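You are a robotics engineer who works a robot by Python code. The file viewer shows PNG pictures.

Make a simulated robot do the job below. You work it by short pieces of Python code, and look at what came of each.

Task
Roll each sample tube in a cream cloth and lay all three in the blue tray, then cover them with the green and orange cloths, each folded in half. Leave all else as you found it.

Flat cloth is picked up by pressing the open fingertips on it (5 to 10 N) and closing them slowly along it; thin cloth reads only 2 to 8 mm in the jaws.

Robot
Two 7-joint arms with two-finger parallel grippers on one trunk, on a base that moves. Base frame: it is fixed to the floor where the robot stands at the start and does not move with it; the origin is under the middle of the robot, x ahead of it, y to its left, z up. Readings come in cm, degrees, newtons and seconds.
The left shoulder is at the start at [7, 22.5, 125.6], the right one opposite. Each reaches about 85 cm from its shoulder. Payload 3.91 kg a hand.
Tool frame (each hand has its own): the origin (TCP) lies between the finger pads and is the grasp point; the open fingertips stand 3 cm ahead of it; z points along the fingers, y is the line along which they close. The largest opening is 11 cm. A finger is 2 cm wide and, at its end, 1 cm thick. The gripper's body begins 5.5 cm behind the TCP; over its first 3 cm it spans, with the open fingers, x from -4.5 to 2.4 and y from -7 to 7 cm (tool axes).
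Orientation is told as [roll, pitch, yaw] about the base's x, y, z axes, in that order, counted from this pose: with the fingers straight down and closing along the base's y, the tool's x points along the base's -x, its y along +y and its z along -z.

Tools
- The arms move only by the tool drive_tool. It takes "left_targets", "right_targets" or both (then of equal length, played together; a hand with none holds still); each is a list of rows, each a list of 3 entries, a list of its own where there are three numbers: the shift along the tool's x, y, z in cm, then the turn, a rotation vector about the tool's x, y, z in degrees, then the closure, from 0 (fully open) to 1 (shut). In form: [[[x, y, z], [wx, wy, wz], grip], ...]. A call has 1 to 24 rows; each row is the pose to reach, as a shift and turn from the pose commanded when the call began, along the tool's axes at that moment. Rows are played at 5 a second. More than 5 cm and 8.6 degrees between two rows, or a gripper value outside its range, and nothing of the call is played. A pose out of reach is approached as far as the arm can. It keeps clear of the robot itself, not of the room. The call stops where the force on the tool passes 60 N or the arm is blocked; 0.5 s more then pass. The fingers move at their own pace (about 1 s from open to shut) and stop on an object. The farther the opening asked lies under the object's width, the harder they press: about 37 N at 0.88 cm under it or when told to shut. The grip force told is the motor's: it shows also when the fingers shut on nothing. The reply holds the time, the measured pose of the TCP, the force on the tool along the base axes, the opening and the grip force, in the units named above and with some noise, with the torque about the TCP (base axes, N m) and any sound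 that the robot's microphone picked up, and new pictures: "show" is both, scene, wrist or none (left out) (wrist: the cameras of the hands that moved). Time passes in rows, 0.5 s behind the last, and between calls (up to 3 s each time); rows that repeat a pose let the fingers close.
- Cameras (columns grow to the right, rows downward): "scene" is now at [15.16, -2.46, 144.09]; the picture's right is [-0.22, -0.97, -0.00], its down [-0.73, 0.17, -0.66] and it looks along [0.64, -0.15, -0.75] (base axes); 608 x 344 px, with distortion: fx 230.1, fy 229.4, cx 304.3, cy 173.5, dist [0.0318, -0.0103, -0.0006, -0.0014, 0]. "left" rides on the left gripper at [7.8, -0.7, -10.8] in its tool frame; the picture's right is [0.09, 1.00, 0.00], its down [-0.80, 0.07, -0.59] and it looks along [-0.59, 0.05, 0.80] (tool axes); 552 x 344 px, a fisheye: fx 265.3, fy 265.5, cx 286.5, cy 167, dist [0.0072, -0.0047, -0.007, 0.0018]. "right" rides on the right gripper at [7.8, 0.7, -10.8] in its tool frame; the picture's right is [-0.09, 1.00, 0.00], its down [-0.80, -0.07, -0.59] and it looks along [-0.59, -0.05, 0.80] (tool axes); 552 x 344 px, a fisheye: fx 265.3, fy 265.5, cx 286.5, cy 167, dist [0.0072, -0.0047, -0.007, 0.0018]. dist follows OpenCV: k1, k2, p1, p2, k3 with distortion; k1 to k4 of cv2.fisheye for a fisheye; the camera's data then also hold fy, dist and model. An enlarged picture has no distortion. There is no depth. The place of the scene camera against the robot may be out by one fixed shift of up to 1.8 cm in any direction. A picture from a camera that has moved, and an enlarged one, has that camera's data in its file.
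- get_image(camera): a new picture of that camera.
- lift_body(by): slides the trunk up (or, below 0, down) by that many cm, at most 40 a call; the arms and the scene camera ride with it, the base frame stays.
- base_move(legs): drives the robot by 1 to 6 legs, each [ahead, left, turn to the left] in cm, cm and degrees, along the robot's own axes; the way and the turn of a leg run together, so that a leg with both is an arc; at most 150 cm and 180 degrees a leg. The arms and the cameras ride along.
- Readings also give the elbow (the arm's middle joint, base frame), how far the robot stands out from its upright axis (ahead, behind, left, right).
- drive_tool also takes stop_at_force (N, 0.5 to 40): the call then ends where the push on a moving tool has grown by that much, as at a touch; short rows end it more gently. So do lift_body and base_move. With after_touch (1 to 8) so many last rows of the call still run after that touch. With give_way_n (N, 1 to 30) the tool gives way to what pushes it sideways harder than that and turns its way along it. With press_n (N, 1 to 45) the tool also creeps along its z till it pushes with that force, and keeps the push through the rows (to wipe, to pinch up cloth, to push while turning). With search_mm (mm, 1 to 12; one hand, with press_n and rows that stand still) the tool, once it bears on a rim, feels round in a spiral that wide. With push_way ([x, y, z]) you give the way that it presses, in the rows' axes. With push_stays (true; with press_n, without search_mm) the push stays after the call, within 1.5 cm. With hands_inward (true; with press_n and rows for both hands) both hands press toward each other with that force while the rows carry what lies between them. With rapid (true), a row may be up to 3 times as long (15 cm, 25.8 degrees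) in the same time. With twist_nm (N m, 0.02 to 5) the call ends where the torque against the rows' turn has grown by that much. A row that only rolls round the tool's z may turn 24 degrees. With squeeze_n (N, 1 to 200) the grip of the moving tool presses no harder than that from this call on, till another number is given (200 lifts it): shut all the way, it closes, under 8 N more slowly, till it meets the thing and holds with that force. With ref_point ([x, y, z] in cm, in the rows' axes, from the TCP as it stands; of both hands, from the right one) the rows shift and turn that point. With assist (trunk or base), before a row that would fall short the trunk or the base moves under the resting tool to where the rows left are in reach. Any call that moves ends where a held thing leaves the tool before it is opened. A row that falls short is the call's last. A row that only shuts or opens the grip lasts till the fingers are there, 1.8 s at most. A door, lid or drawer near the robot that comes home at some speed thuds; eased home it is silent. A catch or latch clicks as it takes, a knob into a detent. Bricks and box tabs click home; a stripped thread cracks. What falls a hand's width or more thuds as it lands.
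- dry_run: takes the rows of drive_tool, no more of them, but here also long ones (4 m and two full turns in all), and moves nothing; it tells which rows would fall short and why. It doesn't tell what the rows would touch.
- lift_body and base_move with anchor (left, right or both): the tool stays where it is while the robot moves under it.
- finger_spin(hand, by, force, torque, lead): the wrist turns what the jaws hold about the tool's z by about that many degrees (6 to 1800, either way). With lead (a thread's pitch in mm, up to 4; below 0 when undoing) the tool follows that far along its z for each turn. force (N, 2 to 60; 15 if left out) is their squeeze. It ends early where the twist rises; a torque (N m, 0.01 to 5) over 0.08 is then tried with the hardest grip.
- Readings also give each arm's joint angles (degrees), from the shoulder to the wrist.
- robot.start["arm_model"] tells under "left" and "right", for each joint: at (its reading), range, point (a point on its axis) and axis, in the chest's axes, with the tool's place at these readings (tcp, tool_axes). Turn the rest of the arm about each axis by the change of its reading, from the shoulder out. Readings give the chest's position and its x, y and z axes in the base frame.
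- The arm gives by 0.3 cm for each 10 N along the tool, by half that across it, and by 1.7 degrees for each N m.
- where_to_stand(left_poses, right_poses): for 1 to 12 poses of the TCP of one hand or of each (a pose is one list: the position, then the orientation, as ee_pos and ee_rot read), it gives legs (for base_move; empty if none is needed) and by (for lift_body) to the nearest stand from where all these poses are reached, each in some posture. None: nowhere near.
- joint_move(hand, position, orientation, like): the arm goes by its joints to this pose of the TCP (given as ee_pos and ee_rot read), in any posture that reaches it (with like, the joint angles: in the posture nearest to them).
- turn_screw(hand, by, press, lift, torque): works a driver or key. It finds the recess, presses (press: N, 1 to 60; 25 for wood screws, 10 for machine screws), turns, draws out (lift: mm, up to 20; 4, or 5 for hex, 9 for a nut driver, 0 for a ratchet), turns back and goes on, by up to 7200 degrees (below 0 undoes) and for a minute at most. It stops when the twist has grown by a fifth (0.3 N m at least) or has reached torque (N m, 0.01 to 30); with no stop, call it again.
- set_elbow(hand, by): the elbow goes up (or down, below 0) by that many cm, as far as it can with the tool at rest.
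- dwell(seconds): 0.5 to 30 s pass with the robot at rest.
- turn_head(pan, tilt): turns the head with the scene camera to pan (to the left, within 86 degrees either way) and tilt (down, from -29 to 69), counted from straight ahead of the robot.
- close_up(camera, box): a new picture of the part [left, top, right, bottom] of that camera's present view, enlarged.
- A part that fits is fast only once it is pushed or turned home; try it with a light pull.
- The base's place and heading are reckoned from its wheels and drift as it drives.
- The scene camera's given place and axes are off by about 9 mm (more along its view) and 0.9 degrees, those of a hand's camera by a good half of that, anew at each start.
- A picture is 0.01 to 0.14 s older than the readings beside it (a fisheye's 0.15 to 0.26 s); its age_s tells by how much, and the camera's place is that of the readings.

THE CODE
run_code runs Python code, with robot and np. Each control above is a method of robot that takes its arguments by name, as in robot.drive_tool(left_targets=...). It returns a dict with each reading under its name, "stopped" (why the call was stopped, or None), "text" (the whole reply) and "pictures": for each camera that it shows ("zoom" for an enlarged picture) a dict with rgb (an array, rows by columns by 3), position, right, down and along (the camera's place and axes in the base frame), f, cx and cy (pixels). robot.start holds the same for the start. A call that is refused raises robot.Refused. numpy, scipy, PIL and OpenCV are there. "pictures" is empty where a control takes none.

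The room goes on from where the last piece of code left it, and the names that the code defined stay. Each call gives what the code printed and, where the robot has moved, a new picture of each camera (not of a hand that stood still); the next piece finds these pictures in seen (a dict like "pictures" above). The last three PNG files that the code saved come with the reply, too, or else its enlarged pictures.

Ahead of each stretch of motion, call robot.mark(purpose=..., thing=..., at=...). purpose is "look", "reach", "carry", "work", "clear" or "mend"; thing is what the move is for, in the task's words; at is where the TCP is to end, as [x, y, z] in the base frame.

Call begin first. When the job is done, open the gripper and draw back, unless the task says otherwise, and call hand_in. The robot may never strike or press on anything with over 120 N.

Request:
begin()

```text
The code runs in /workdir/runs/start0.
clock: 0.0
left_ee_pos: [51.18, 1.28, 110.58]
left_ee_rot: [0.1, 0.0, 0.0]
left_ft_force: [0.0, 0.0, 0.0]
left_wrist_torque: [0.0, 0.0, 0.0]
left_width: 10.99
left_grasp_force: 0.0
left_joint angles: [120.1, 8.3, -111.4, 81.4, -78.3, 31.7, 160.8]
left_elbow: [33.3, 25.0, 140.0]
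right_ee_pos: [24.88, -56.64, 108.86]
right_ee_rot: [0.0, -0.1, 0.3]
right_ft_force: [0.0, 0.0, 0.0]
right_wrist_torque: [0.0, 0.0, 0.0]
right_width: 10.99
right_grasp_force: 0.2
right_joint angles: [141.7, 8.8, 101.6, 114.8, 47.2, 36.8, 136.8]
right_elbow: [25.5, -29.0, 148.3]
trunk travel left (down, up): [-75.1, 18.9]
robot x, y, heading: [0.37, -0.24, -0.1]
stands out: [56.0, 26.0, 32.0, 64.0]
chest position: [0.48, -0.21, 125.55]
chest axes: [[1.0, 0.0, -0.0038], [0.0, 1.0, 0.0017], [0.0038, -0.0017, 1.0]]
head pan, tilt: [-13.0, 48.5]
at 0 s; pictures: scene, right, left
```

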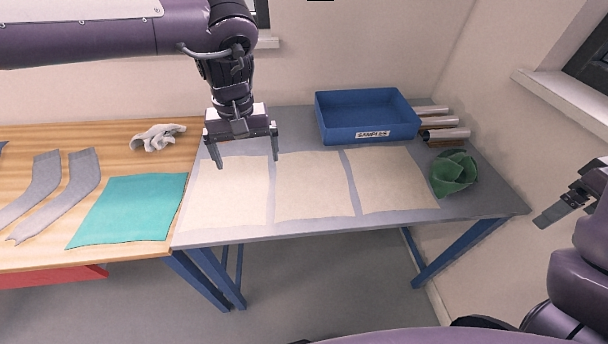

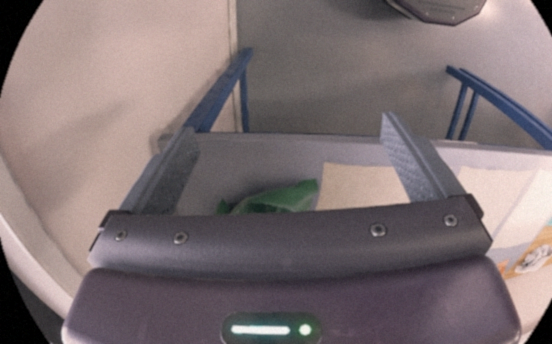

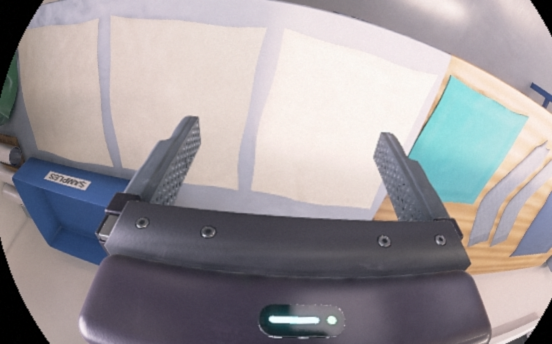

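```python
import pickle
from PIL import Image
print(robot.start.keys())
for k,v in robot.start.items():
    if k not in ('pictures',): print(k, v)
for k,v in robot.start['pictures'].items():
    print(k, {kk:(vv if kk!='rgb' else vv.shape) for kk,vv in v.items()})
r1=robot.close_up(camera='scene', box=[380,80,530,220])
r2=robot.close_up(camera='scene', box=[0,100,220,270])
r3=robot.close_up(camera='scene', box=[160,70,460,260])
for i,r in enumerate([r1,r2,r3]):
    print(r['text'])
    z=r['pictures']['zoom']; print({kk:(vv if kk!='rgb' else vv.shape) for kk,vv in z.items()})
```

```text
dict_keys(['stopped', 'text', 'clock', 'left_ee_pos', 'left_ee_rot', 'left_ft_force', 'left_wrist_torque', 'left_width', 'left_grasp_force', 'left_joint angles', 'left_elbow', 'right_ee_pos', 'right_ee_rot', 'right_ft_force', 'right_wrist_torque', 'right_width', 'right_grasp_force', 'right_joint angles', 'right_elbow', 'trunk travel left (down, up)', 'robot x, y, heading', 'stands out', 'chest position', 'chest axes', 'head pan, tilt', 'pictures', 'arm_model'])
stopped None
text clock: 0.0
left_ee_pos: [51.18, 1.28, 110.58]
left_ee_rot: [0.1, 0.0, 0.0]
left_ft_force: [0.0, 0.0, 0.0]
left_wrist_torque: [0.0, 0.0, 0.0]
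left_width: 10.99
left_grasp_force: 0.0
left_joint angles: [120.1, 8.3, -111.4, 81.4, -78.3, 31.7, 160.8]
left_elbow: [33.3, 25.0, 140.0]
right_ee_pos: [24.88, -56.64, 108.86]
right_ee_rot: [0.0, -0.1, 0.3]
right_ft_force: [0.0, 0.0, 0.0]
right_wrist_torque: [0.0, 0.0, 0.0]
right_width: 10.99
right_grasp_force: 0.2
right_joint angles: [141.7, 8.8, 101.6, 114.8, 47.2, 36.8, 136.8]
right_elbow: [25.5, -29.0, 148.3]
trunk travel left (down, up): [-75.1, 18.9]
robot x, y, heading: [0.37, -0.24, -0.1]
stands out: [56.0, 26.0, 32.0, 64.0]
chest position: [0.48, -0.21, 125.55]
chest axes: [[1.0, 0.0, -0.0038], [0.0, 1.0, 0.0017], [0.0038, -0.0017, 1.0]]
head pan, tilt: [-13.0, 48.5]
clock 0.0
left_ee_pos [51.18, 1.28, 110.58]
left_ee_rot [0.1, 0.0, 0.0]
left_ft_force [0.0, 0.0, 0.0]
left_wrist_torque [0.0, 0.0, 0.0]
left_width 10.99
left_grasp_force 0.0
left_joint angles [120.1, 8.3, -111.4, 81.4, -78.3, 31.7, 160.8]
left_elbow [33.3, 25.0, 140.0]
right_ee_pos [24.88, -56.64, 108.86]
right_ee_rot [0.0, -0.1, 0.3]
right_ft_force [0.0, 0.0, 0.0]
right_wrist_torque [0.0, 0.0, 0.0]
right_width 10.99
right_grasp_force 0.2
right_joint angles [141.7, 8.8, 101.6, 114.8, 47.2, 36.8, 136.8]
right_elbow [25.5, -29.0, 148.3]
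trunk travel left (down, up) [-75.1, 18.9]
robot x, y, heading [0.37, -0.24, -0.1]
stands out [56.0, 26.0, 32.0, 64.0]
chest position [0.48, -0.21, 125.55]
chest axes [[1.0, 0.0, -0.0038], [0.0, 1.0, 0.0017], [0.0038, -0.0017, 1.0]]
head pan, tilt [-13.0, 48.5]
arm_model {'left': {'at': [120.13, 8.27, -111.39, 81.39, -78.27, 31.73, 160.78], 'range': [[-66.0, 170.0], [-23.0, 147.0], [-147.0, 147.0], [2.0, 144.0], [-84.0, 84.0], [-115.0, 115.0], [-172.0, 172.0]], 'point': [[6.52, 15.71, 0.02], [6.52, 22.71, 0.01], [14.21, 24.02, 4.5], [32.74, 25.21, 14.51], [46.44, 0.42, 10.79], [50.21, 1.7, 4.43], [50.25, 1.69, -1.07]], 'axis': [[0.0, -1.0, 0.0017], [-0.5053, 0.0015, 0.863], [-0.854, -0.1448, -0.4998], [0.4252, 0.3595, -0.8306], [-0.7994, -0.2812, -0.5309], [-0.3291, 0.9443, -0.0046], [-0.0071, 0.0024, 1.0]], 'slides': [False, False, False, False, False, False, False], 'tcp': [50.34, 1.66, -14.57], 'tool_axes': [[-1.0, 0.0001, -0.0071], [0.0001, 1.0, -0.0024], [0.0071, -0.0024, -1.0]]}, 'right': {'at': [141.7, 8.79, 101.56, 114.75, 47.15, 36.76, 136.76], 'range': [[-66.0, 170.0], [-23.0, 147.0], [-147.0, 147.0], [2.0, 144.0], [-84.0, 84.0], [-115.0, 115.0], [-172.0, 172.0]], 'point': [[6.52, -15.29, 0.07], [6.52, -22.29, 0.08], [12.01, -23.65, 7.09], [24.94, -28.77, 22.95], [20.52, -53.11, 8.67], [23.87, -56.19, 2.71], [23.92, -56.22, -2.79]], 'axis': [[0.0, -1.0, 0.0017], [0.7871, -0.0011, -0.6168], [0.6096, -0.1514, 0.7781], [0.79, 0.197, -0.5805], [0.581, -0.543, 0.6063], [0.6808, 0.7324, 0.0037], [0.0096, -0.004, -0.9999]], 'slides': [False, False, False, False, False, False, False], 'tcp': [24.05, -56.27, -16.29], 'tool_axes': [[-0.9999, -0.0059, -0.0096], [-0.0058, 1.0, -0.004], [0.0096, -0.004, -0.9999]]}}
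scene {'position': array([ 15.16,  -2.46, 144.09]), 'right': array([-2.244e-01, -9.745e-01, -8.000e-04]), 'down': array([-0.7327,  0.1692, -0.6592]), 'along': array([ 0.6425, -0.1473, -0.752 ]), 'f': 230.1, 'cx': 304.3, 'cy': 173.5, 'fy': 229.4, 'dist': array([ 0.0318, -0.0103, -0.0006, -0.0014,  0.    ]), 'model': 'radial', 'age_s': 0.031, 'rgb': (344, 608, 3)}
right {'position': array([ 17.12, -55.91, 119.66]), 'right': array([ 8.270e-02,  9.966e-01, -1.000e-04]), 'down': array([ 0.8002, -0.0663,  0.5962]), 'along': array([ 0.5941, -0.0494, -0.8029]), 'f': 265.3, 'cx': 286.5, 'cy': 167.0, 'fy': 265.5, 'dist': array([ 0.0072, -0.0047, -0.007 ,  0.0018]), 'model': 'fisheye', 'age_s': 0.199, 'rgb': (344, 552, 3)}
left {'position': array([ 43.45,   0.65, 121.44]), 'right': array([-0.0874,  0.9961,  0.0012]), 'down': array([0.8013, 0.0696, 0.5942]), 'along': array([ 0.5918,  0.0529, -0.8043]), 'f': 265.3, 'cx': 286.5, 'cy': 167.0, 'fy': 265.5, 'dist': array([ 0.0072, -0.0047, -0.007 ,  0.0018]), 'model': 'fisheye', 'age_s': 0.212, 'rgb': (344, 552, 3)}
2.48 times; it has an f, cx and cy of its own
{'position': array([ 15.16,  -2.46, 144.09]), 'right': array([-2.244e-01, -9.745e-01, -8.000e-04]), 'down': array([-0.7327,  0.1692, -0.6592]), 'along': array([ 0.6425, -0.1473, -0.752 ]), 'f': 570.0, 'cx': -64.1, 'cy': 230.4, 'age_s': 0.031, 'rgb': (346, 608, 3)}
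2.05 times; it has an f, cx and cy of its own
{'position': array([ 15.16,  -2.46, 144.09]), 'right': array([-2.244e-01, -9.745e-01, -8.000e-04]), 'down': array([-0.7327,  0.1692, -0.6592]), 'along': array([ 0.6425, -0.1473, -0.752 ]), 'f': 470.6, 'cx': 616.1, 'cy': 149.3, 'age_s': 0.031, 'rgb': (346, 608, 3)}
1.82 times; it has an f, cx and cy of its own
{'position': array([ 15.16,  -2.46, 144.09]), 'right': array([-2.244e-01, -9.745e-01, -8.000e-04]), 'down': array([-0.7327,  0.1692, -0.6592]), 'along': array([ 0.6425, -0.1473, -0.752 ]), 'f': 419.5, 'cx': 293.0, 'cy': 187.9, 'age_s': 0.031, 'rgb': (346, 608, 3)}
at 0 s; pictures: 002_zoom.png, 003_zoom.png, 004_zoom.png
```

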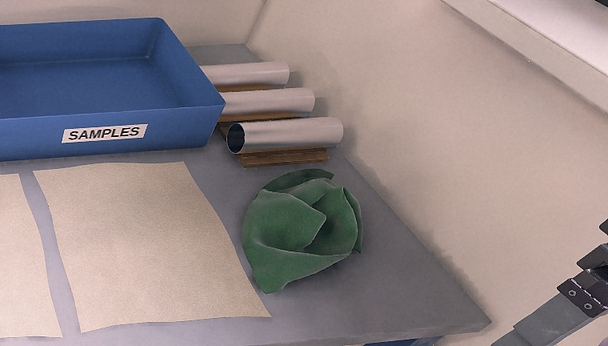

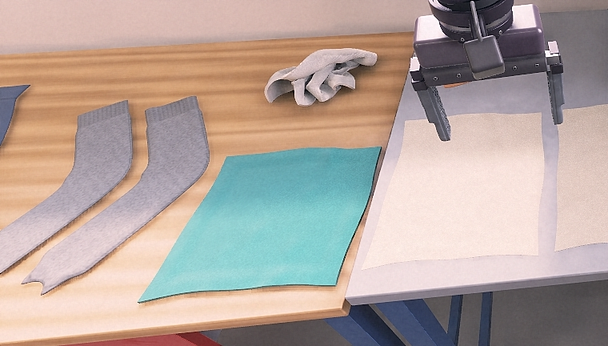

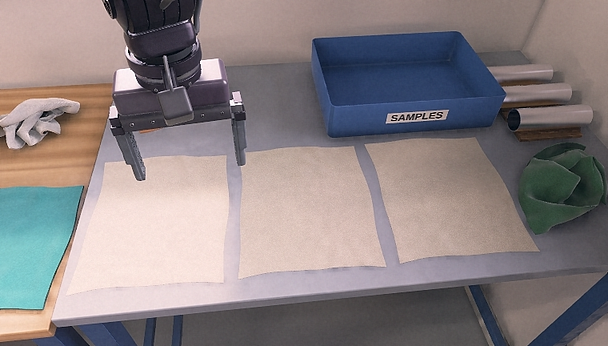

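```python
import cv2
from scipy.spatial.transform import Rotation as Rot
np.set_printoptions(precision=2, suppress=True, linewidth=160)
def ray(p,u,v):
    f=p['f']; fy=p.get('fy',f)
    m=p.get('model',None)
    K=np.array([[f,0,p['cx']],[0,fy,p['cy']],[0,0,1.]])
    pt=np.array([[[u,v]]],dtype=np.float64)
    if m=='radial':
        x,y=cv2.undistortPoints(pt,K,np.array(p['dist'],float))[0,0]
    elif m=='fisheye':
        xd=(u-p['cx'])/f; yd=(v-p['cy'])/fy
        td=np.hypot(xd,yd); k=p['dist']; t=td
        for _ in range(20):
            t=t-(t*(1+k[0]*t**2+k[1]*t**4+k[2]*t**6+k[3]*t**8)-td)/(1+3*k[0]*t**2+5*k[1]*t**4+7*k[2]*t**6+9*k[3]*t**8)
        s=np.sin(t)/max(td,1e-9)
        d=p['right']*xd*s+p['down']*yd*s+p['along']*np.cos(t)
        return np.array(p['position'],float),d/np.linalg.norm(d)
    else:
        x=(u-p['cx'])/f; y=(v-p['cy'])/fy
    d=p['right']*x+p['down']*y+p['along']
    return np.array(p['position'],float),d/np.linalg.norm(d)
def onz(p,u,v,z):
    o,d=ray(p,u,v); return o+d*(z-o[2])/d[2]
def proj(p,X):
    X=np.array(X,float)-p['position']
    x,y,z=X@p['right'],X@p['down'],X@p['along']
    f=p['f']; fy=p.get('fy',f); m=p.get('model',None)
    if m=='fisheye':
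        r=np.hypot(x,y); t=np.arctan2(r,z); k=p['dist']
        td=t*(1+k[0]*t**2+k[1]*t**4+k[2]*t**6+k[3]*t**8)
        return np.array([p['cx']+f*td*x/max(r,1e-9),p['cy']+fy*td*y/max(r,1e-9)])
    x/=z;y/=z
    if m=='radial':
        k1,k2,p1,p2,k3=p['dist']; r2=x*x+y*y; g=1+k1*r2+k2*r2**2+k3*r2**3
        x,y=x*g+2*p1*x*y+p2*(r2+2*x*x), y*g+p1*(r2+2*y*y)+2*p2*x*y
    return np.array([p['cx']+f*x,p['cy']+fy*y])
def tri(*obs):
    A=np.zeros((3,3));b=np.zeros(3);rs=[]
    for p,u,v in obs:
        o,d=ray(p,u,v);M=np.eye(3)-np.outer(d,d);A+=M;b+=M@o;rs.append((o,M))
    X=np.linalg.solve(A,b)
    return X,[round(float(np.linalg.norm(M@(X-o))),2) for o,M in rs]
def save(img,name,scale=1):
    im=Image.fromarray(np.asarray(img).astype(np.uint8))
    if scale!=1: im=im.resize((int(im.width*scale),int(im.height*scale)),Image.LANCZOS)
    im.save(name)
S0=robot.start['pictures']['scene'];L0=robot.start['pictures']['left'];R0=robot.start['pictures']['right']
save(S0['rgb'],'s0.png',2.5); save(L0['rgb'],'l0.png',2.5); save(R0['rgb'],'r0.png',2.5)
```

```text
at 0 s; pictures: s0.png, l0.png, r0.png
```

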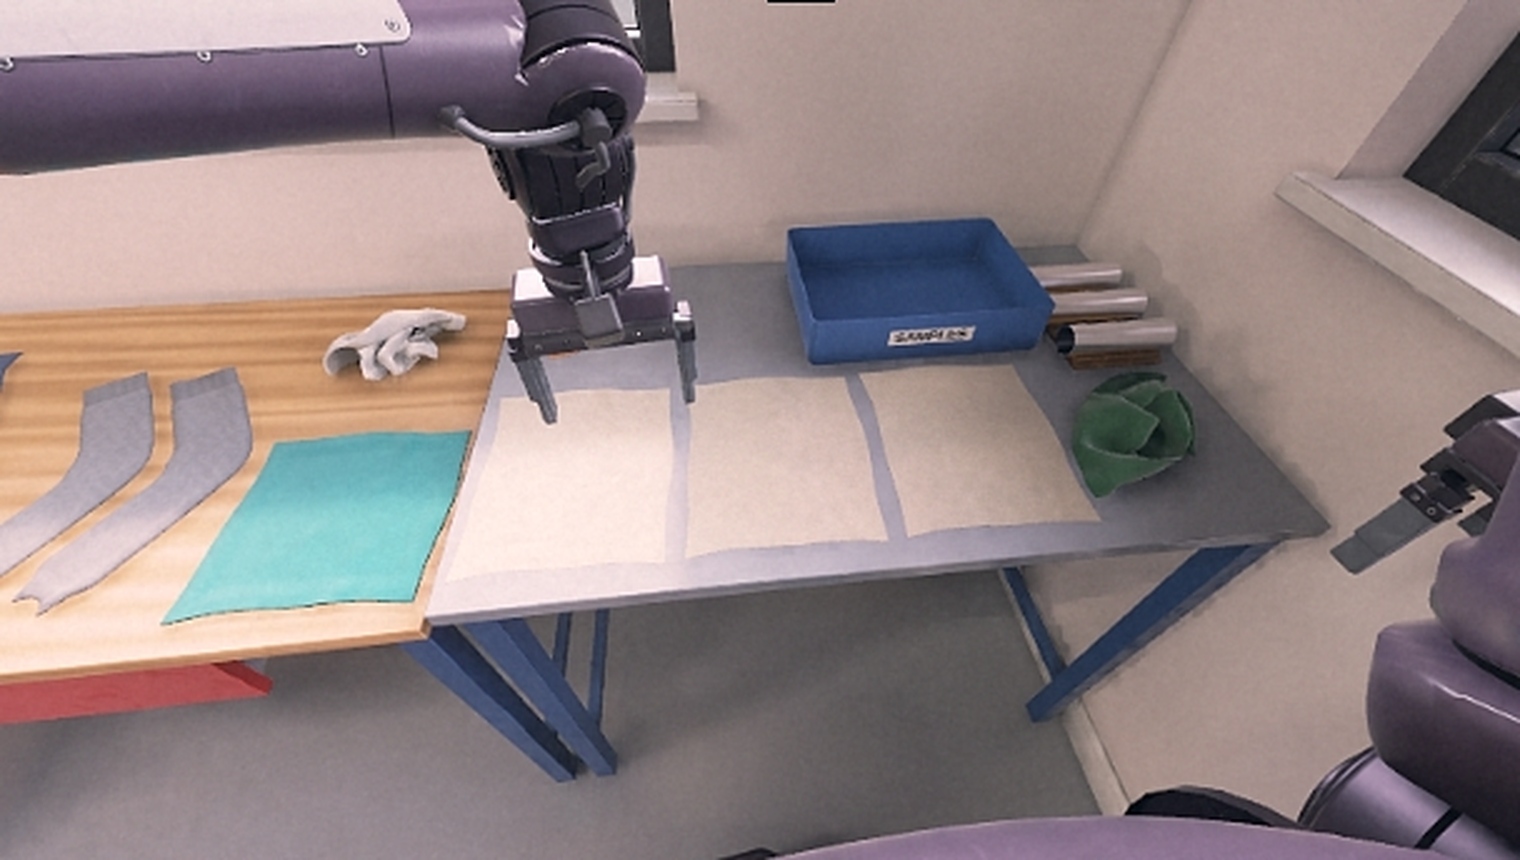

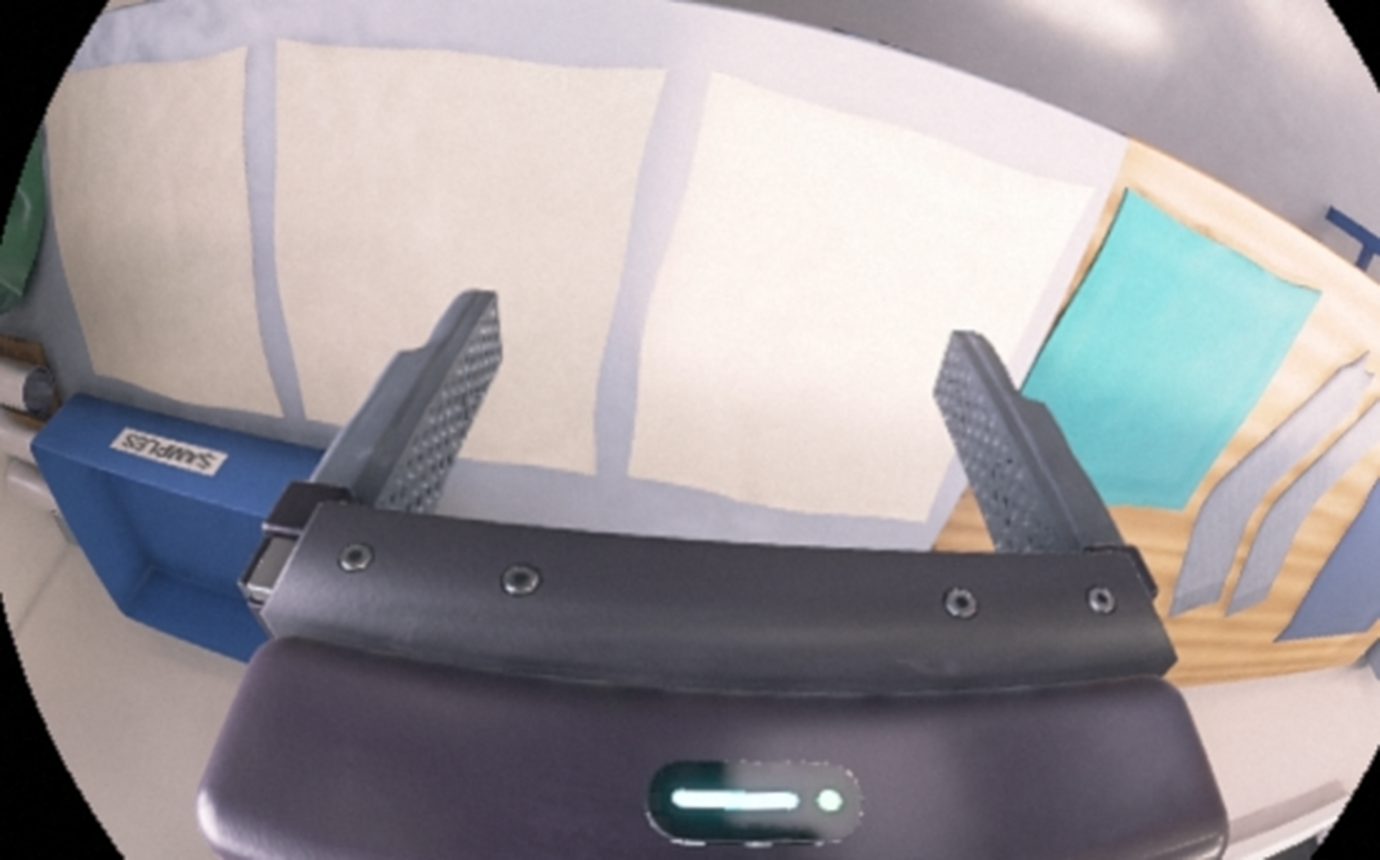

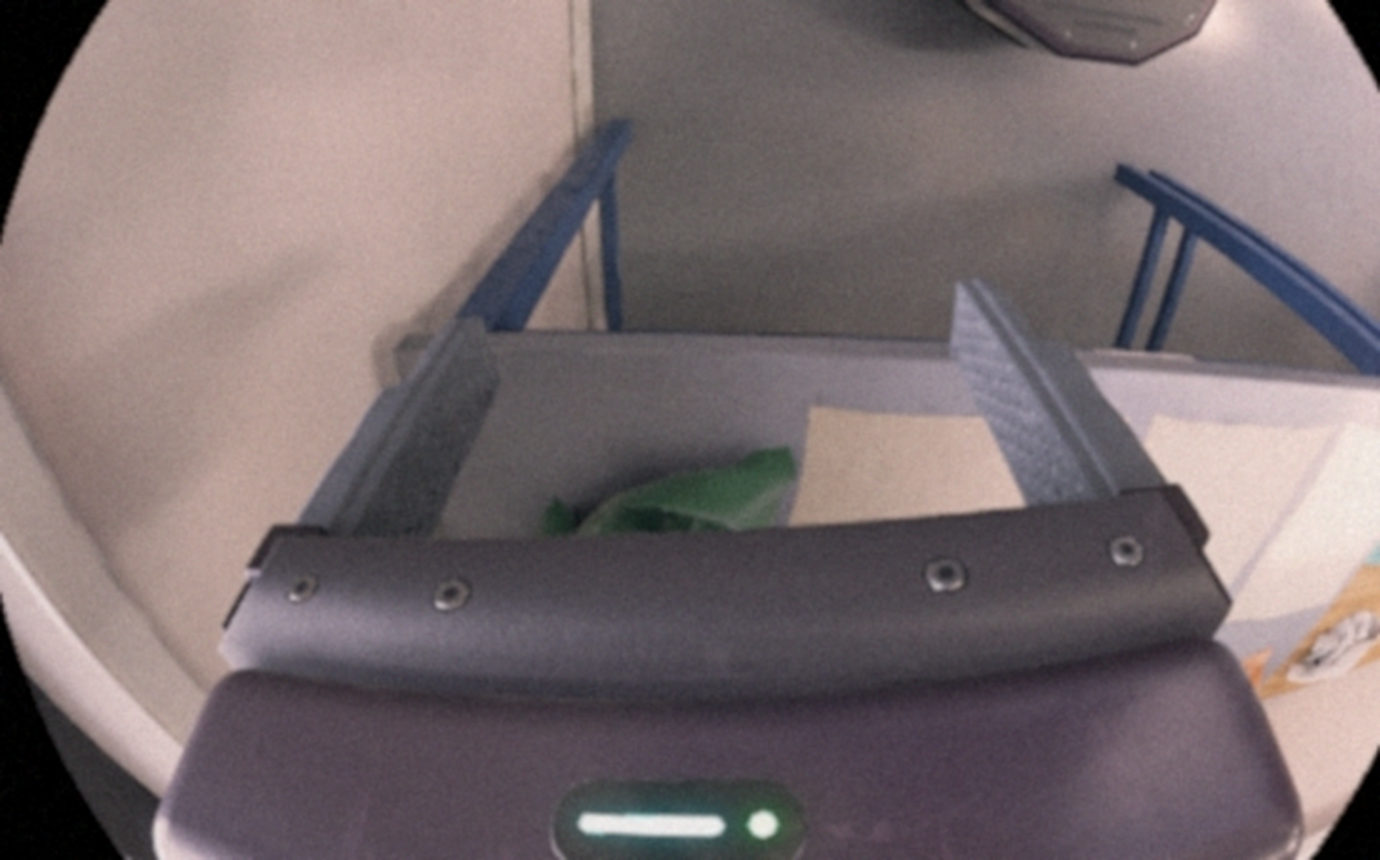

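```python
def P(p,u,v,s=2.5): return (p,(u+0.5)/s-0.5,(v+0.5)/s-0.5)
pairs={'A_nl':((446,581),(1095,188)),'A_nr':((667,561),(712,72)),'A_fr':((669,389),(629,476)),'A_fl':((502,398),(926,521)),
'B_nl':((686,557),(667,70)),'B_nr':((888,540),(278,40)),'B_fr':((846,377),(305,418)),
'C_nl':((908,537),(247,46)),'C_fl':((860,374),(283,416)),'C_fr':((1013,365),(95,373)),
'teal_nr':((415,600),(1129,188)),'teal_nl':((162,624),(1321,292)),'teal_fl':((274,444),(1187,509)),
'tray_ftl':((789,229),None)}
for k,(a,b) in pairs.items():
    if b: print(k,*tri(P(S0,*a),P(L0,*b)))
print('C_nr',tri(P(S0,1101,520),P(R0,811,406)))
print('B_nr',tri(P(S0,888,540),P(R0,1157,416)), tri(P(L0,278,40),P(R0,1157,416)))
print('tablecorner',tri(P(S0,1329,525),P(R0,398,345)))
r=robot.close_up(camera='scene', box=[400,85,490,160]); Z1=r['pictures']['zoom']
r=robot.close_up(camera='scene', box=[180,100,290,170]); Z2=r['pictures']['zoom']
r=robot.close_up(camera='scene', box=[410,135,500,205]); Z3=r['pictures']['zoom']
```

```text
A_nl [50.11 22.96 88.3 ] [0.31, 0.31]
A_nr [47.28  0.7  88.45] [0.09, 0.09]
A_fr [71.48 -2.61 90.38] [0.24, 0.24]
A_fl [74.94 18.5  89.78] [0.43, 0.43]
B_nl [47.35 -1.41 88.37] [0.03, 0.03]
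B_nr [ 44.8  -23.74  87.41] [0.17, 0.17]
B_fr [ 72.02 -28.04  86.63] [0.25, 0.25]
C_nl [ 44.78 -26.2   87.23] [0.13, 0.13]
C_fl [ 72.01 -30.16  86.71] [0.31, 0.31]
C_fr [ 69.34 -53.18  86.26] [0.17, 0.17]
teal_nr [49.97 26.89 86.08] [0.27, 0.27]
teal_nl [53.41 51.79 85.18] [0.47, 0.47]
teal_fl [76.97 47.98 85.77] [0.47, 0.47]
C_nr (array([ 43.66, -51.76,  83.45]), [0.21, 0.21])
B_nr (array([ 45.69, -24.61,  85.14]), [0.38, 0.38]) (array([ 44.86, -24.99,  85.46]), [0.08, 0.08])
tablecorner (array([ 37.84, -81.27,  80.61]), [0.38, 0.38])
at 0 s; pictures: 005_zoom.png, 006_zoom.png, 007_zoom.png
```

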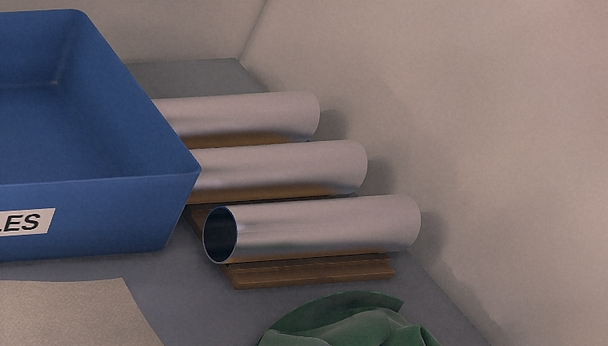

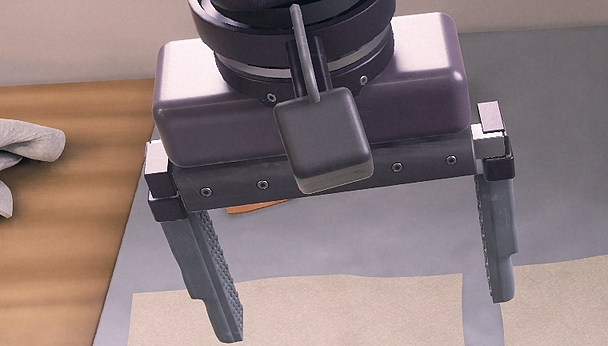

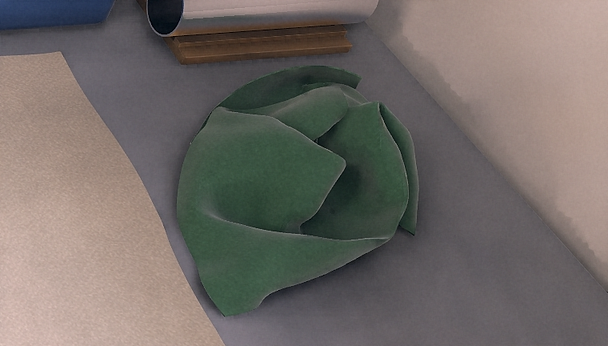

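```python
r=robot.close_up(camera='left', box=[150,100,230,160]); ZL1=r['pictures']['zoom']
r=robot.close_up(camera='left', box=[350,115,430,175]); ZL2=r['pictures']['zoom']
r=robot.close_up(camera='right', box=[150,110,230,170]); ZR1=r['pictures']['zoom']
r=robot.close_up(camera='right', box=[350,100,430,160]); ZR2=r['pictures']['zoom']
r=robot.close_up(camera='scene', box=[195,135,295,180]); ZS1=r['pictures']['zoom']
r=robot.close_up(camera='scene', box=[520,170,608,240]); ZS2=r['pictures']['zoom']
def Rm(rot):
    return Rot.from_euler('xyz',rot,degrees=True).as_matrix()@np.diag([-1,1,-1.])
def tipcorners(pos,rot,w):
    R=Rm(rot); out={}
    for sy in (-1,1):
        for sx in (-1,1):
            for o in (0,1):
                out[(sy,sx,o)]=np.array(pos)+R@np.array([sx*1.0,sy*(w/2+o*1.0),3.0])
    return out
def draw(p,pts,scale=1,col=(255,0,0),img=None):
    im=np.ascontiguousarray(p['rgb'].copy()) if img is None else img
    if scale!=1 and img is None: im=cv2.resize(im,None,fx=scale,fy=scale,interpolation=cv2.INTER_CUBIC)
    for X in pts:
        u,v=(proj(p,X)+0.5)*scale-0.5
        if abs(u)<1e4 and abs(v)<1e4: cv2.circle(im,(int(round(u)),int(round(v))),2,col,-1)
    return im
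st=robot.start
TL=tipcorners(st['left_ee_pos'],st['left_ee_rot'],10.99);TR=tipcorners(st['right_ee_pos'],st['right_ee_rot'],10.99)
for z in (ZL1,ZL2,ZR1,ZR2,ZS1,ZS2): print(z['rgb'].shape, z['f'], z['cx'], z['cy'])
save(np.vstack([np.hstack([draw(ZL1,TL.values()),draw(ZL2,TL.values())]),np.hstack([draw(ZR1,TR.values()),draw(ZR2,TR.values())])]),'a.png',1.3)
save(np.hstack([draw(ZS1,TL.values()),draw(ZS2,TR.values())]),'b.png',1.3)
```

```text
(552, 552, 3) 1526.9 882.3 512.8
(552, 552, 3) 1514.5 -369.7 417.4
(552, 552, 3) 1543.7 885.9 451.2
(552, 552, 3) 1490.4 -363.8 509.7
(346, 608, 3) 1412.3 664.9 271.0
(346, 608, 3) 1152.5 -901.6 16.6
at 0 s; pictures: a.png, b.png
```

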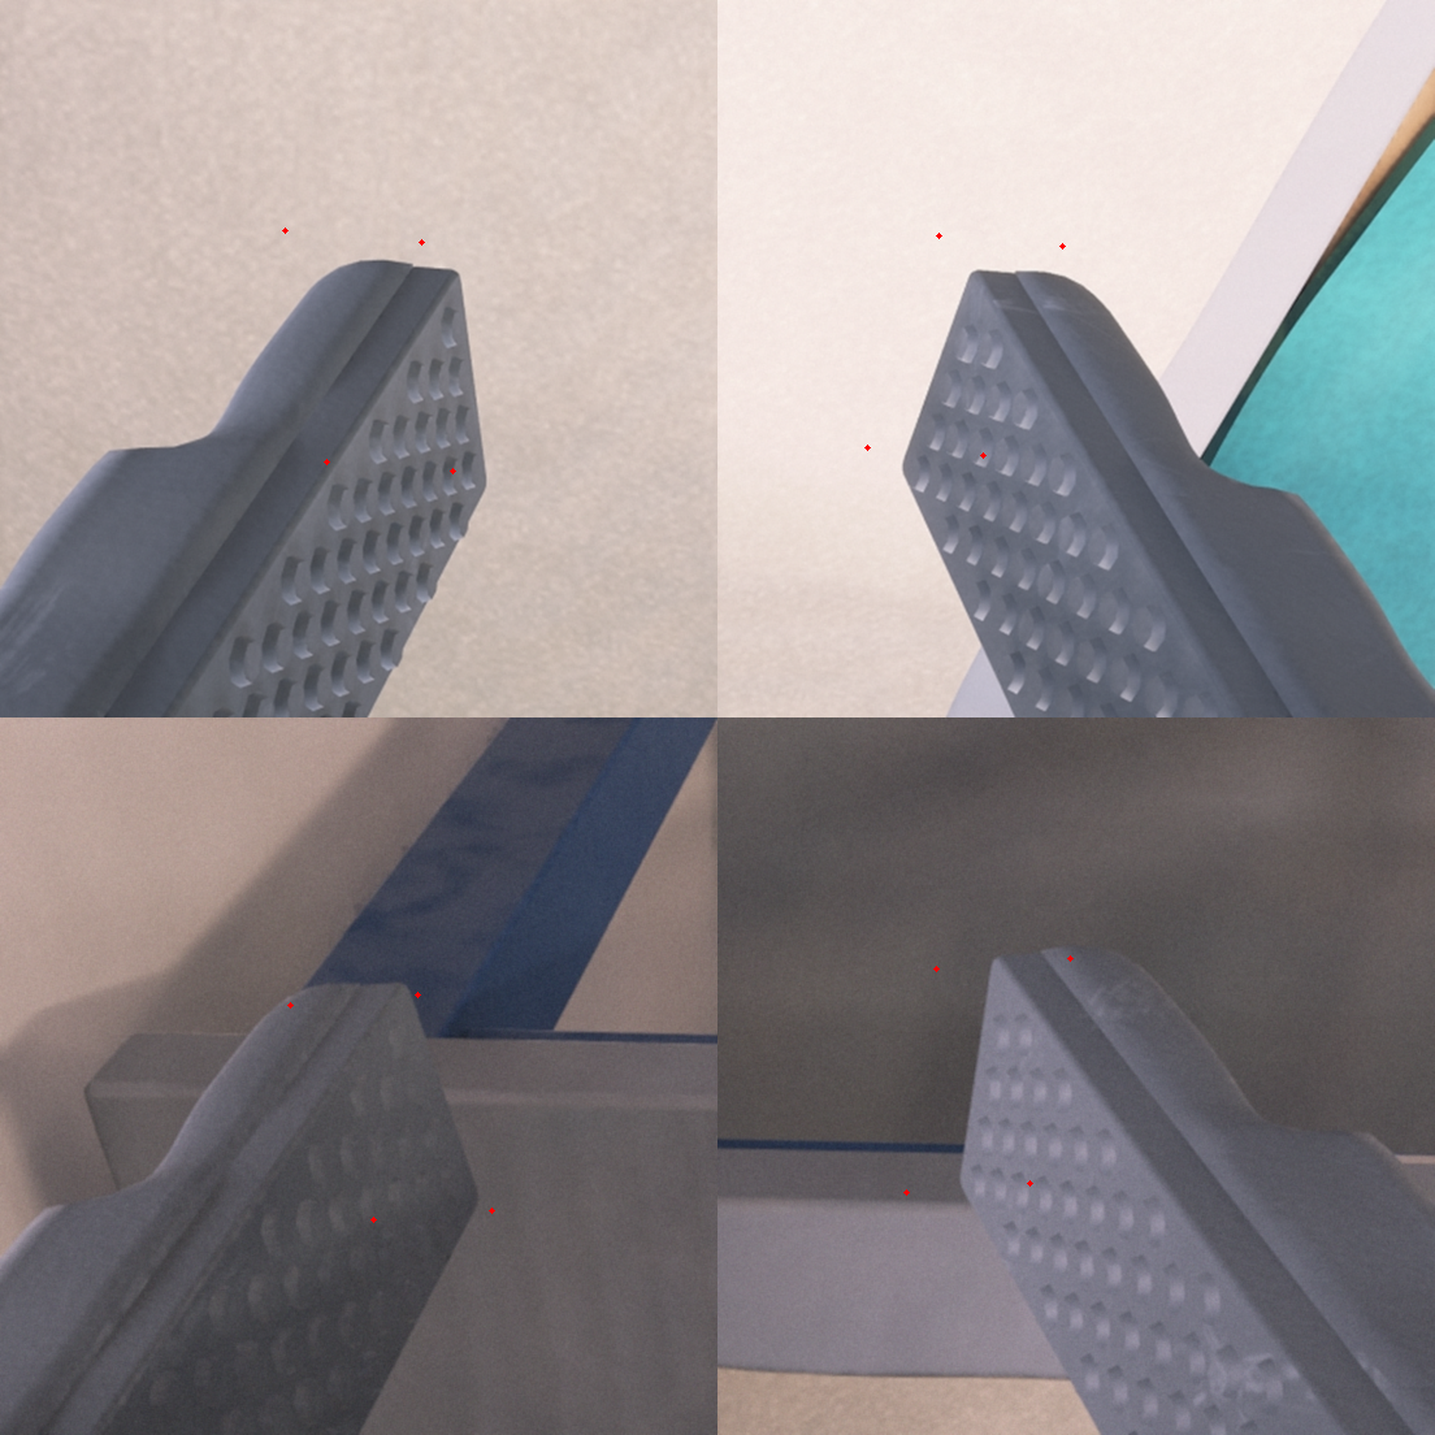

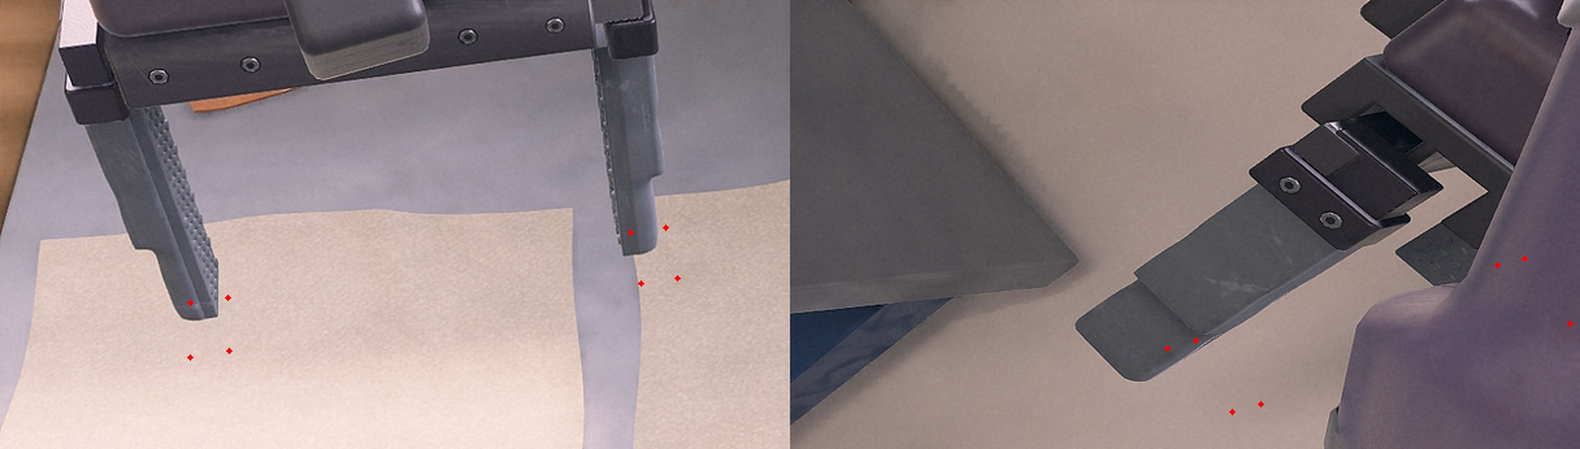

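```python
from scipy.optimize import least_squares
CAL={'scene':np.zeros(6),'left':np.zeros(6),'right':np.zeros(6)}
def fix(p,cam,c=None):
    c=CAL[cam] if c is None else c
    q=dict(p); A=np.stack([p['right'],p['down'],p['along']],1).astype(float)
    u,s,vt=np.linalg.svd(A); A=u@vt
    q['position']=np.array(p['position'],float)+A@c[:3]
    B=A@Rot.from_rotvec(np.radians(c[3:6])).as_matrix()
    q['right'],q['down'],q['along']=B[:,0],B[:,1],B[:,2]
    return q
def px(u,v,s,ou=0,ov=0): return np.array([(u+0.5)/s-0.5-ou,(v+0.5)/s-0.5-ov])
KNOWN=[ # cam, pic, pixel, point, sigma(px)
('left',ZL1,px(458,269,1.3),TL[(-1,1,0)],3),('left',ZL1,px(487,487,1.3),TL[(-1,-1,0)],3),
('left',ZL2,px(973,269,1.3,552),TL[(1,1,0)],3),('left',ZL2,px(902,468,1.3,552),TL[(1,-1,0)],3),
('right',ZR1,px(405,982,1.3,0,552),TR[(-1,1,0)],3),('right',ZR1,px(479,1198,1.3,0,552),TR[(-1,-1,0)],3),
('right',ZR2,px(995,956,1.3,552,552),TR[(1,1,0)],3),('right',ZR2,px(960,1182,1.3,552,552),TR[(1,-1,0)],3),
('scene',ZS1,px(218,318,1.3),TL[(1,1,0)],2.5),('scene',ZS1,px(218,263,1.3),TL[(1,-1,0)],2.5),('scene',ZS1,px(624,256,1.3),TL[(-1,1,0)],2.5),
('scene',ZS2,px(1072,326,1.3,608),TR[(1,-1,1)],6),('scene',ZS2,px(1136,386,1.3,608),TR[(1,1,1)],6)]
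PL=[]  # points on table
for k,(a,b) in pairs.items():
    if b and not k.startswith('teal'):
        o=[('scene',S0,px(*a,2.5),0.6),('left',L0,px(*b,2.5),0.7)]
        if k=='B_nr': o.append(('right',R0,px(1157,416,2.5),0.9))
        PL.append((k,o))
PL.append(('C_nr',[('scene',S0,px(1101,520,2.5),0.6),('right',R0,px(811,406,2.5),0.8)]))
PL.append(('tc',[('scene',ZS2,px(1080,261,1.3,608),3),('right',ZR1,px(85,1095,1.3,0,552),6)]))
def bundle(KNOWN,PL,ztab=None,verbose=True):
    names=['scene','left','right']
    x0=np.concatenate([CAL[n] for n in names]+[[86.]]+[onz(fix(o[0][1],o[0][0]),*o[0][2],86)[:2] for k,o in PL])
    def res(x):
        C={n:x[6*i:6*i+6] for i,n in enumerate(names)}; z=x[18]; r=[]
        r+=list(C['scene'][:3]/1.0)+list(C['scene'][3:]/0.7)
        for n in ('left','right'): r+=list(C[n][:3]/0.35)+list(C[n][3:]/0.45)
        if ztab is not None: r.append((z-ztab)/0.05)
        for cam,p,uv,X,s in KNOWN: r+=list((proj(fix(p,cam,C[cam]),X)-uv)/s)
        for i,(k,o) in enumerate(PL):
            X=[x[19+2*i],x[20+2*i],z-(0.15 if k=='tc' else 0)]
            for cam,p,uv,s in o: r+=list((proj(fix(p,cam,C[cam]),X)-uv)/s)
        return np.array(r)
    s=least_squares(res,x0,loss='soft_l1')
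    for i,n in enumerate(names): CAL[n]=s.x[6*i:6*i+6].copy()
    cov=np.linalg.inv(s.jac.T@s.jac)
    pts={k:np.array([s.x[19+2*i],s.x[20+2*i],s.x[18]]) for i,(k,o) in enumerate(PL)}
    if verbose:
        print(CAL,'z',s.x[18],'+-',cov[18,18]**.5); print(res(s.x))
        for k in pts: print(k,pts[k])
    return s.x[18],pts
ZT,PT=bundle(KNOWN,PL)
```

```text
{'scene': array([ 0.58,  0.72, -1.51, -0.03,  0.22, -0.72]), 'left': array([-0.18, -0.27, -0.02, -0.29, -0.29, -0.28]), 'right': array([-0.11,  0.05,  0.72,  0.22, -0.17, -0.15])} z 85.09175491967349 +- 0.2502001124921097
[ 0.58  0.72 -1.51 -0.04  0.32 -1.03 -0.52 -0.77 -0.07 -0.66 -0.65 -0.61 -0.31  0.14  2.07  0.48 -0.38 -0.33  0.15 -0.99  0.21  1.14  0.14 -1.53 -0.56  1.04
 -0.14 -0.72  0.75  2.04 -0.16 -1.47 -0.3   1.24  0.26 -0.71  0.43  0.29 -1.05  0.01  1.    0.41  0.34  0.46  0.49 -0.06  0.42  0.03 -0.75  0.39 -0.4   0.11
  0.28 -0.28  0.19 -0.12  0.05  0.2   0.02  0.13  0.03  0.17 -0.    0.08 -0.15  0.37 -0.06  0.34 -0.09 -0.36 -0.22 -0.28 -0.11 -0.15 -0.07 -0.01 -0.06 -0.02
 -0.12  0.15 -0.12  0.08 -0.18 -0.19 -0.17 -0.11  0.54  0.12  0.32  0.35 -0.74 -0.72 -0.42 -1.21]
A_nl [50.51 24.19 85.09]
A_nr [47.66  0.33 85.09]
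A_fr [76.04 -3.33 85.09]
A_fl [78.93 20.31 85.09]
B_nl [47.72 -2.   85.09]
B_nr [ 44.85 -25.68  85.09]
B_fr [ 73.14 -29.67  85.09]
C_nl [ 44.81 -28.2   85.09]
C_fl [ 73.19 -31.94  85.09]
C_fr [ 70.29 -55.76  85.09]
C_nr [ 42.11 -52.22  85.09]
tc [ 35.67 -78.77  85.09]
at 0 s; pictures: none, as the robot has not moved
```

```python
def tipcorners(pos,rot,w,hw=0.93):
    R=Rm(rot); out={}
    for sy in (-1,1):
        for sx in (-1,1):
            for o in (0,1):
                out[(sy,sx,o)]=np.array(pos)+R@np.array([sx*hw,sy*(w/2+o*1.0),3.0])
    return out
TL2=tipcorners(st['left_ee_pos'],st['left_ee_rot'],10.99);TR2=tipcorners(st['right_ee_pos'],st['right_ee_rot'],10.99)
keys=[(TL2,(-1,1,0)),(TL2,(-1,-1,0)),(TL2,(1,1,0)),(TL2,(1,-1,0)),(TR2,(-1,1,0)),(TR2,(-1,-1,0)),(TR2,(1,1,0)),(TR2,(1,-1,0)),(TL2,(1,1,0)),(TL2,(1,-1,0)),(TL2,(-1,1,0)),(TR2,(1,-1,1)),(TR2,(1,1,1))]
KNOWN=[(a,b,c,T[k],e) for (a,b,c,d,e),(T,k) in zip(KNOWN,keys)]
ZT,PT=bundle(KNOWN,PL)
def projv(p,X):
    X=X-p['position']; x,y,z=X@p['right'],X@p['down'],X@p['along']
    f=p['f']; fy=p.get('fy',f); m=p.get('model',None)
    if m=='fisheye':
        r=np.hypot(x,y)+1e-9; t=np.arctan2(r,z); k=p['dist']
        td=t*(1+k[0]*t**2+k[1]*t**4+k[2]*t**6+k[3]*t**8)
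        u,v=p['cx']+f*td*x/r,p['cy']+fy*td*y/r
        return np.where(t<1.3,u,-9),np.where(t<1.3,v,-9)
    ok=z>1e-3; z=np.where(ok,z,1); x=x/z;y=y/z
    if m=='radial':
        k1,k2,p1,p2,k3=p['dist']; r2=x*x+y*y; g=1+k1*r2+k2*r2**2+k3*r2**3; ok&=r2<3.2
        x,y=x*g+2*p1*x*y+p2*(r2+2*x*x), y*g+p1*(r2+2*y*y)+2*p2*x*y
    return np.where(ok,p['cx']+f*x,-9),np.where(ok,p['cy']+fy*y,-9)
# table frame: a = away from the robot, b = to the left
TH=np.radians(-6.8); EA=np.array([np.cos(TH),np.sin(TH),0]); EB=np.array([-np.sin(TH),np.cos(TH),0]); EZ=np.array([0,0,1.])
def W(a,b,z): return EA*a+EB*b+EZ*z
def T(X): X=np.array(X,float); return np.array([X@EA,X@EB,X[2]])
def ortho(ps,z,a0,a1,b0,b1,s=10,grid=5):
    if isinstance(ps,dict): ps=[ps]
    aa=a1-(np.arange(int((a1-a0)*s))+0.5)/s; bb=b1-(np.arange(int((b1-b0)*s))+0.5)/s
    A,B=np.meshgrid(aa,bb,indexing='ij'); X=A[...,None]*EA+B[...,None]*EB+EZ*z
    out=np.zeros(A.shape+(3,),np.uint8)
    for p in ps:
        u,v=projv(p,X); h,w=p['rgb'].shape[:2]
        im=cv2.remap(np.ascontiguousarray(p['rgb']),u.astype(np.float32),v.astype(np.float32),cv2.INTER_CUBIC)
        ok=(u>=1)&(u<w-2)&(v>=1)&(v<h-2); out[ok]=im[ok]
    if grid:
        ov=out.copy()
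        for a in np.arange(np.ceil(a0/grid)*grid,a1,grid):
            y=int((a1-a)*s); cv2.line(ov,(0,y),(out.shape[1],y),(255,255,0),1)
        for b in np.arange(np.ceil(b0/grid)*grid,b1,grid):
            x=int((b1-b)*s); cv2.line(ov,(x,0),(x,out.shape[0]),(255,255,0),1)
        out=cv2.addWeighted(ov,0.3,out,0.7,0)
        for a in np.arange(np.ceil(a0/grid)*grid,a1,grid): cv2.putText(out,'%g'%a,(2,int((a1-a)*s)-2),0,0.4,(255,0,0),1)
        for b in np.arange(np.ceil(b0/grid)*grid,b1,grid): cv2.putText(out,'%g'%b,(int((b1-b)*s)+2,12),0,0.4,(255,0,0),1)
    return out
S0f=fix(S0,'scene')
save(ortho([S0f,fix(r3['pictures']['zoom'],'scene'),fix(r1['pictures']['zoom'],'scene'),fix(r2['pictures']['zoom'],'scene')],ZT,30,125,-90,70,s=9),'o.png')
for k in PT: print(k,T(PT[k]))
```

```text
{'scene': array([ 0.59,  0.57, -1.5 , -0.19,  0.2 , -0.73]), 'left': array([-0.2 , -0.23,  0.01, -0.14, -0.24, -0.27]), 'right': array([-0.1 ,  0.09,  0.75,  0.34, -0.18, -0.2 ])} z 85.04725120778294 +- 0.2520982836592221
[ 0.59  0.57 -1.5  -0.27  0.29 -1.05 -0.56 -0.65  0.02 -0.32 -0.54 -0.61 -0.3   0.26  2.15  0.76 -0.4  -0.44  0.19  0.88 -0.31 -0.86 -0.22  0.31  0.38 -0.72
  0.26  0.83 -0.27 -0.29 -0.24  0.41  0.23 -0.95  0.25 -1.2   0.41  0.87 -1.13 -0.48  1.29  0.85  0.09  0.38  0.51  0.03  0.4   0.09 -0.69  0.47 -0.39  0.14
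  0.28 -0.27  0.19 -0.12  0.1   0.21  0.05  0.15  0.09  0.23  0.02  0.12 -0.07  0.44 -0.02  0.31 -0.07 -0.2  -0.27 -0.3  -0.15 -0.16 -0.01  0.02 -0.01  0.01
 -0.17  0.13 -0.15  0.08 -0.24 -0.23 -0.24 -0.13  0.57  0.18  0.33  0.41 -0.73 -0.72 -0.42 -1.21]
A_nl [50.47 24.22 85.05]
A_nr [47.62  0.34 85.05]
A_fr [75.96 -3.3  85.05]
A_fl [78.84 20.31 85.05]
B_nl [47.69 -1.99 85.05]
B_nr [ 44.82 -25.68  85.05]
B_fr [ 73.07 -29.62  85.05]
C_nl [ 44.79 -28.21  85.05]
C_fl [ 73.12 -31.88  85.05]
C_fr [ 70.23 -55.68  85.05]
C_nr [ 42.09 -52.22  85.05]
tc [ 35.67 -78.78  85.05]
A_nl [47.25 30.03 85.05]
A_nr [47.25  5.98 85.05]
A_fr [75.82  5.72 85.05]
A_fl [75.88 29.51 85.05]
B_nl [47.59  3.67 85.05]
B_nr [ 47.55 -20.2   85.05]
B_fr [ 76.06 -20.76  85.05]
C_nl [ 47.81 -22.71  85.05]
C_fl [ 76.38 -23.    85.05]
C_fr [ 76.33 -46.97  85.05]
C_nr [ 47.97 -46.87  85.05]
tc [ 44.75 -74.    85.05]
at 0 s; pictures: o.png
```

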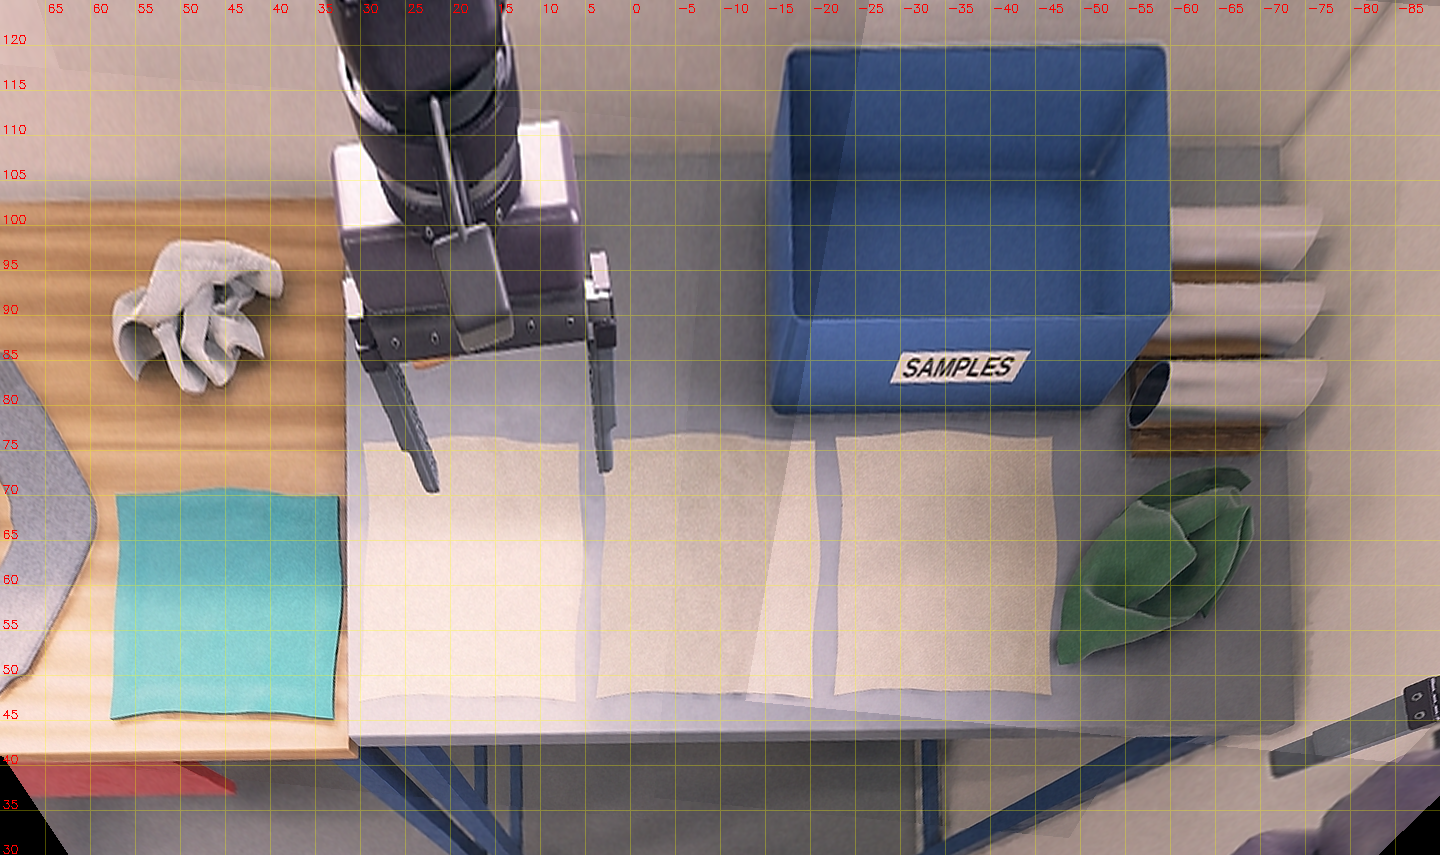

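```python
r=robot.close_up(camera='scene', box=[490,30,608,150]); ZW=fix(r['pictures']['zoom'],'scene')
r=robot.close_up(camera='scene', box=[415,100,480,155]); ZK=fix(r['pictures']['zoom'],'scene')
r=robot.close_up(camera='left', box=[0,110,60,215]); ZLK=fix(r['pictures']['zoom'],'left')
def onb(p,u,v,b):
    o,d=ray(p,u,v); return o+d*(b-o@EB)/(d@EB)
def ona(p,u,v,a):
    o,d=ray(p,u,v); return o+d*(a-o@EA)/(d@EA)
for uv in [(1335,178),(1296,172),(1276,195),(1520,365),(1520,285)]:
    for b in (-74.5,-70,-66): print(uv,b,T(onb(S0f,*px(*uv,2.5),b)))
for uv in [(698,120),(698,93)]:
    for a in (109,104): print(uv,a,T(ona(S0f,*px(*uv,2.5),a)))
print(T(S0f['position']))
```

```text
(1335, 178) -74.5 [ 74.09 -74.5  113.7 ]
(1335, 178) -70 [ 70.4  -70.   115.61]
(1335, 178) -66 [ 67.12 -66.   117.3 ]
(1296, 172) -74.5 [ 79.   -74.5  112.17]
(1296, 172) -70 [ 75.01 -70.   114.17]
(1296, 172) -66 [ 71.46 -66.   115.95]
(1276, 195) -74.5 [ 79.45 -74.5  109.02]
(1276, 195) -70 [ 75.43 -70.   111.22]
(1276, 195) -66 [ 71.85 -66.   113.17]
(1520, 365) -74.5 [ 46.67 -74.5  109.26]
(1520, 365) -70 [ 44.66 -70.   111.44]
(1520, 365) -66 [ 42.87 -66.   113.37]
(1520, 285) -74.5 [ 51.91 -74.5  114.28]
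(1520, 285) -70 [ 49.57 -70.   116.15]
(1520, 285) -66 [ 47.5  -66.   117.82]
(698, 120) 109 [109.    -1.3  109.43]
(698, 120) 104 [104.    -1.29 111.29]
(698, 93) 109 [109.    -1.59 113.12]
(698, 93) 104 [104.    -1.56 114.79]
[ 13.87  -1.08 144.84]
at 0 s; pictures: 014_zoom.png, 015_zoom.png, 016_zoom.png
```

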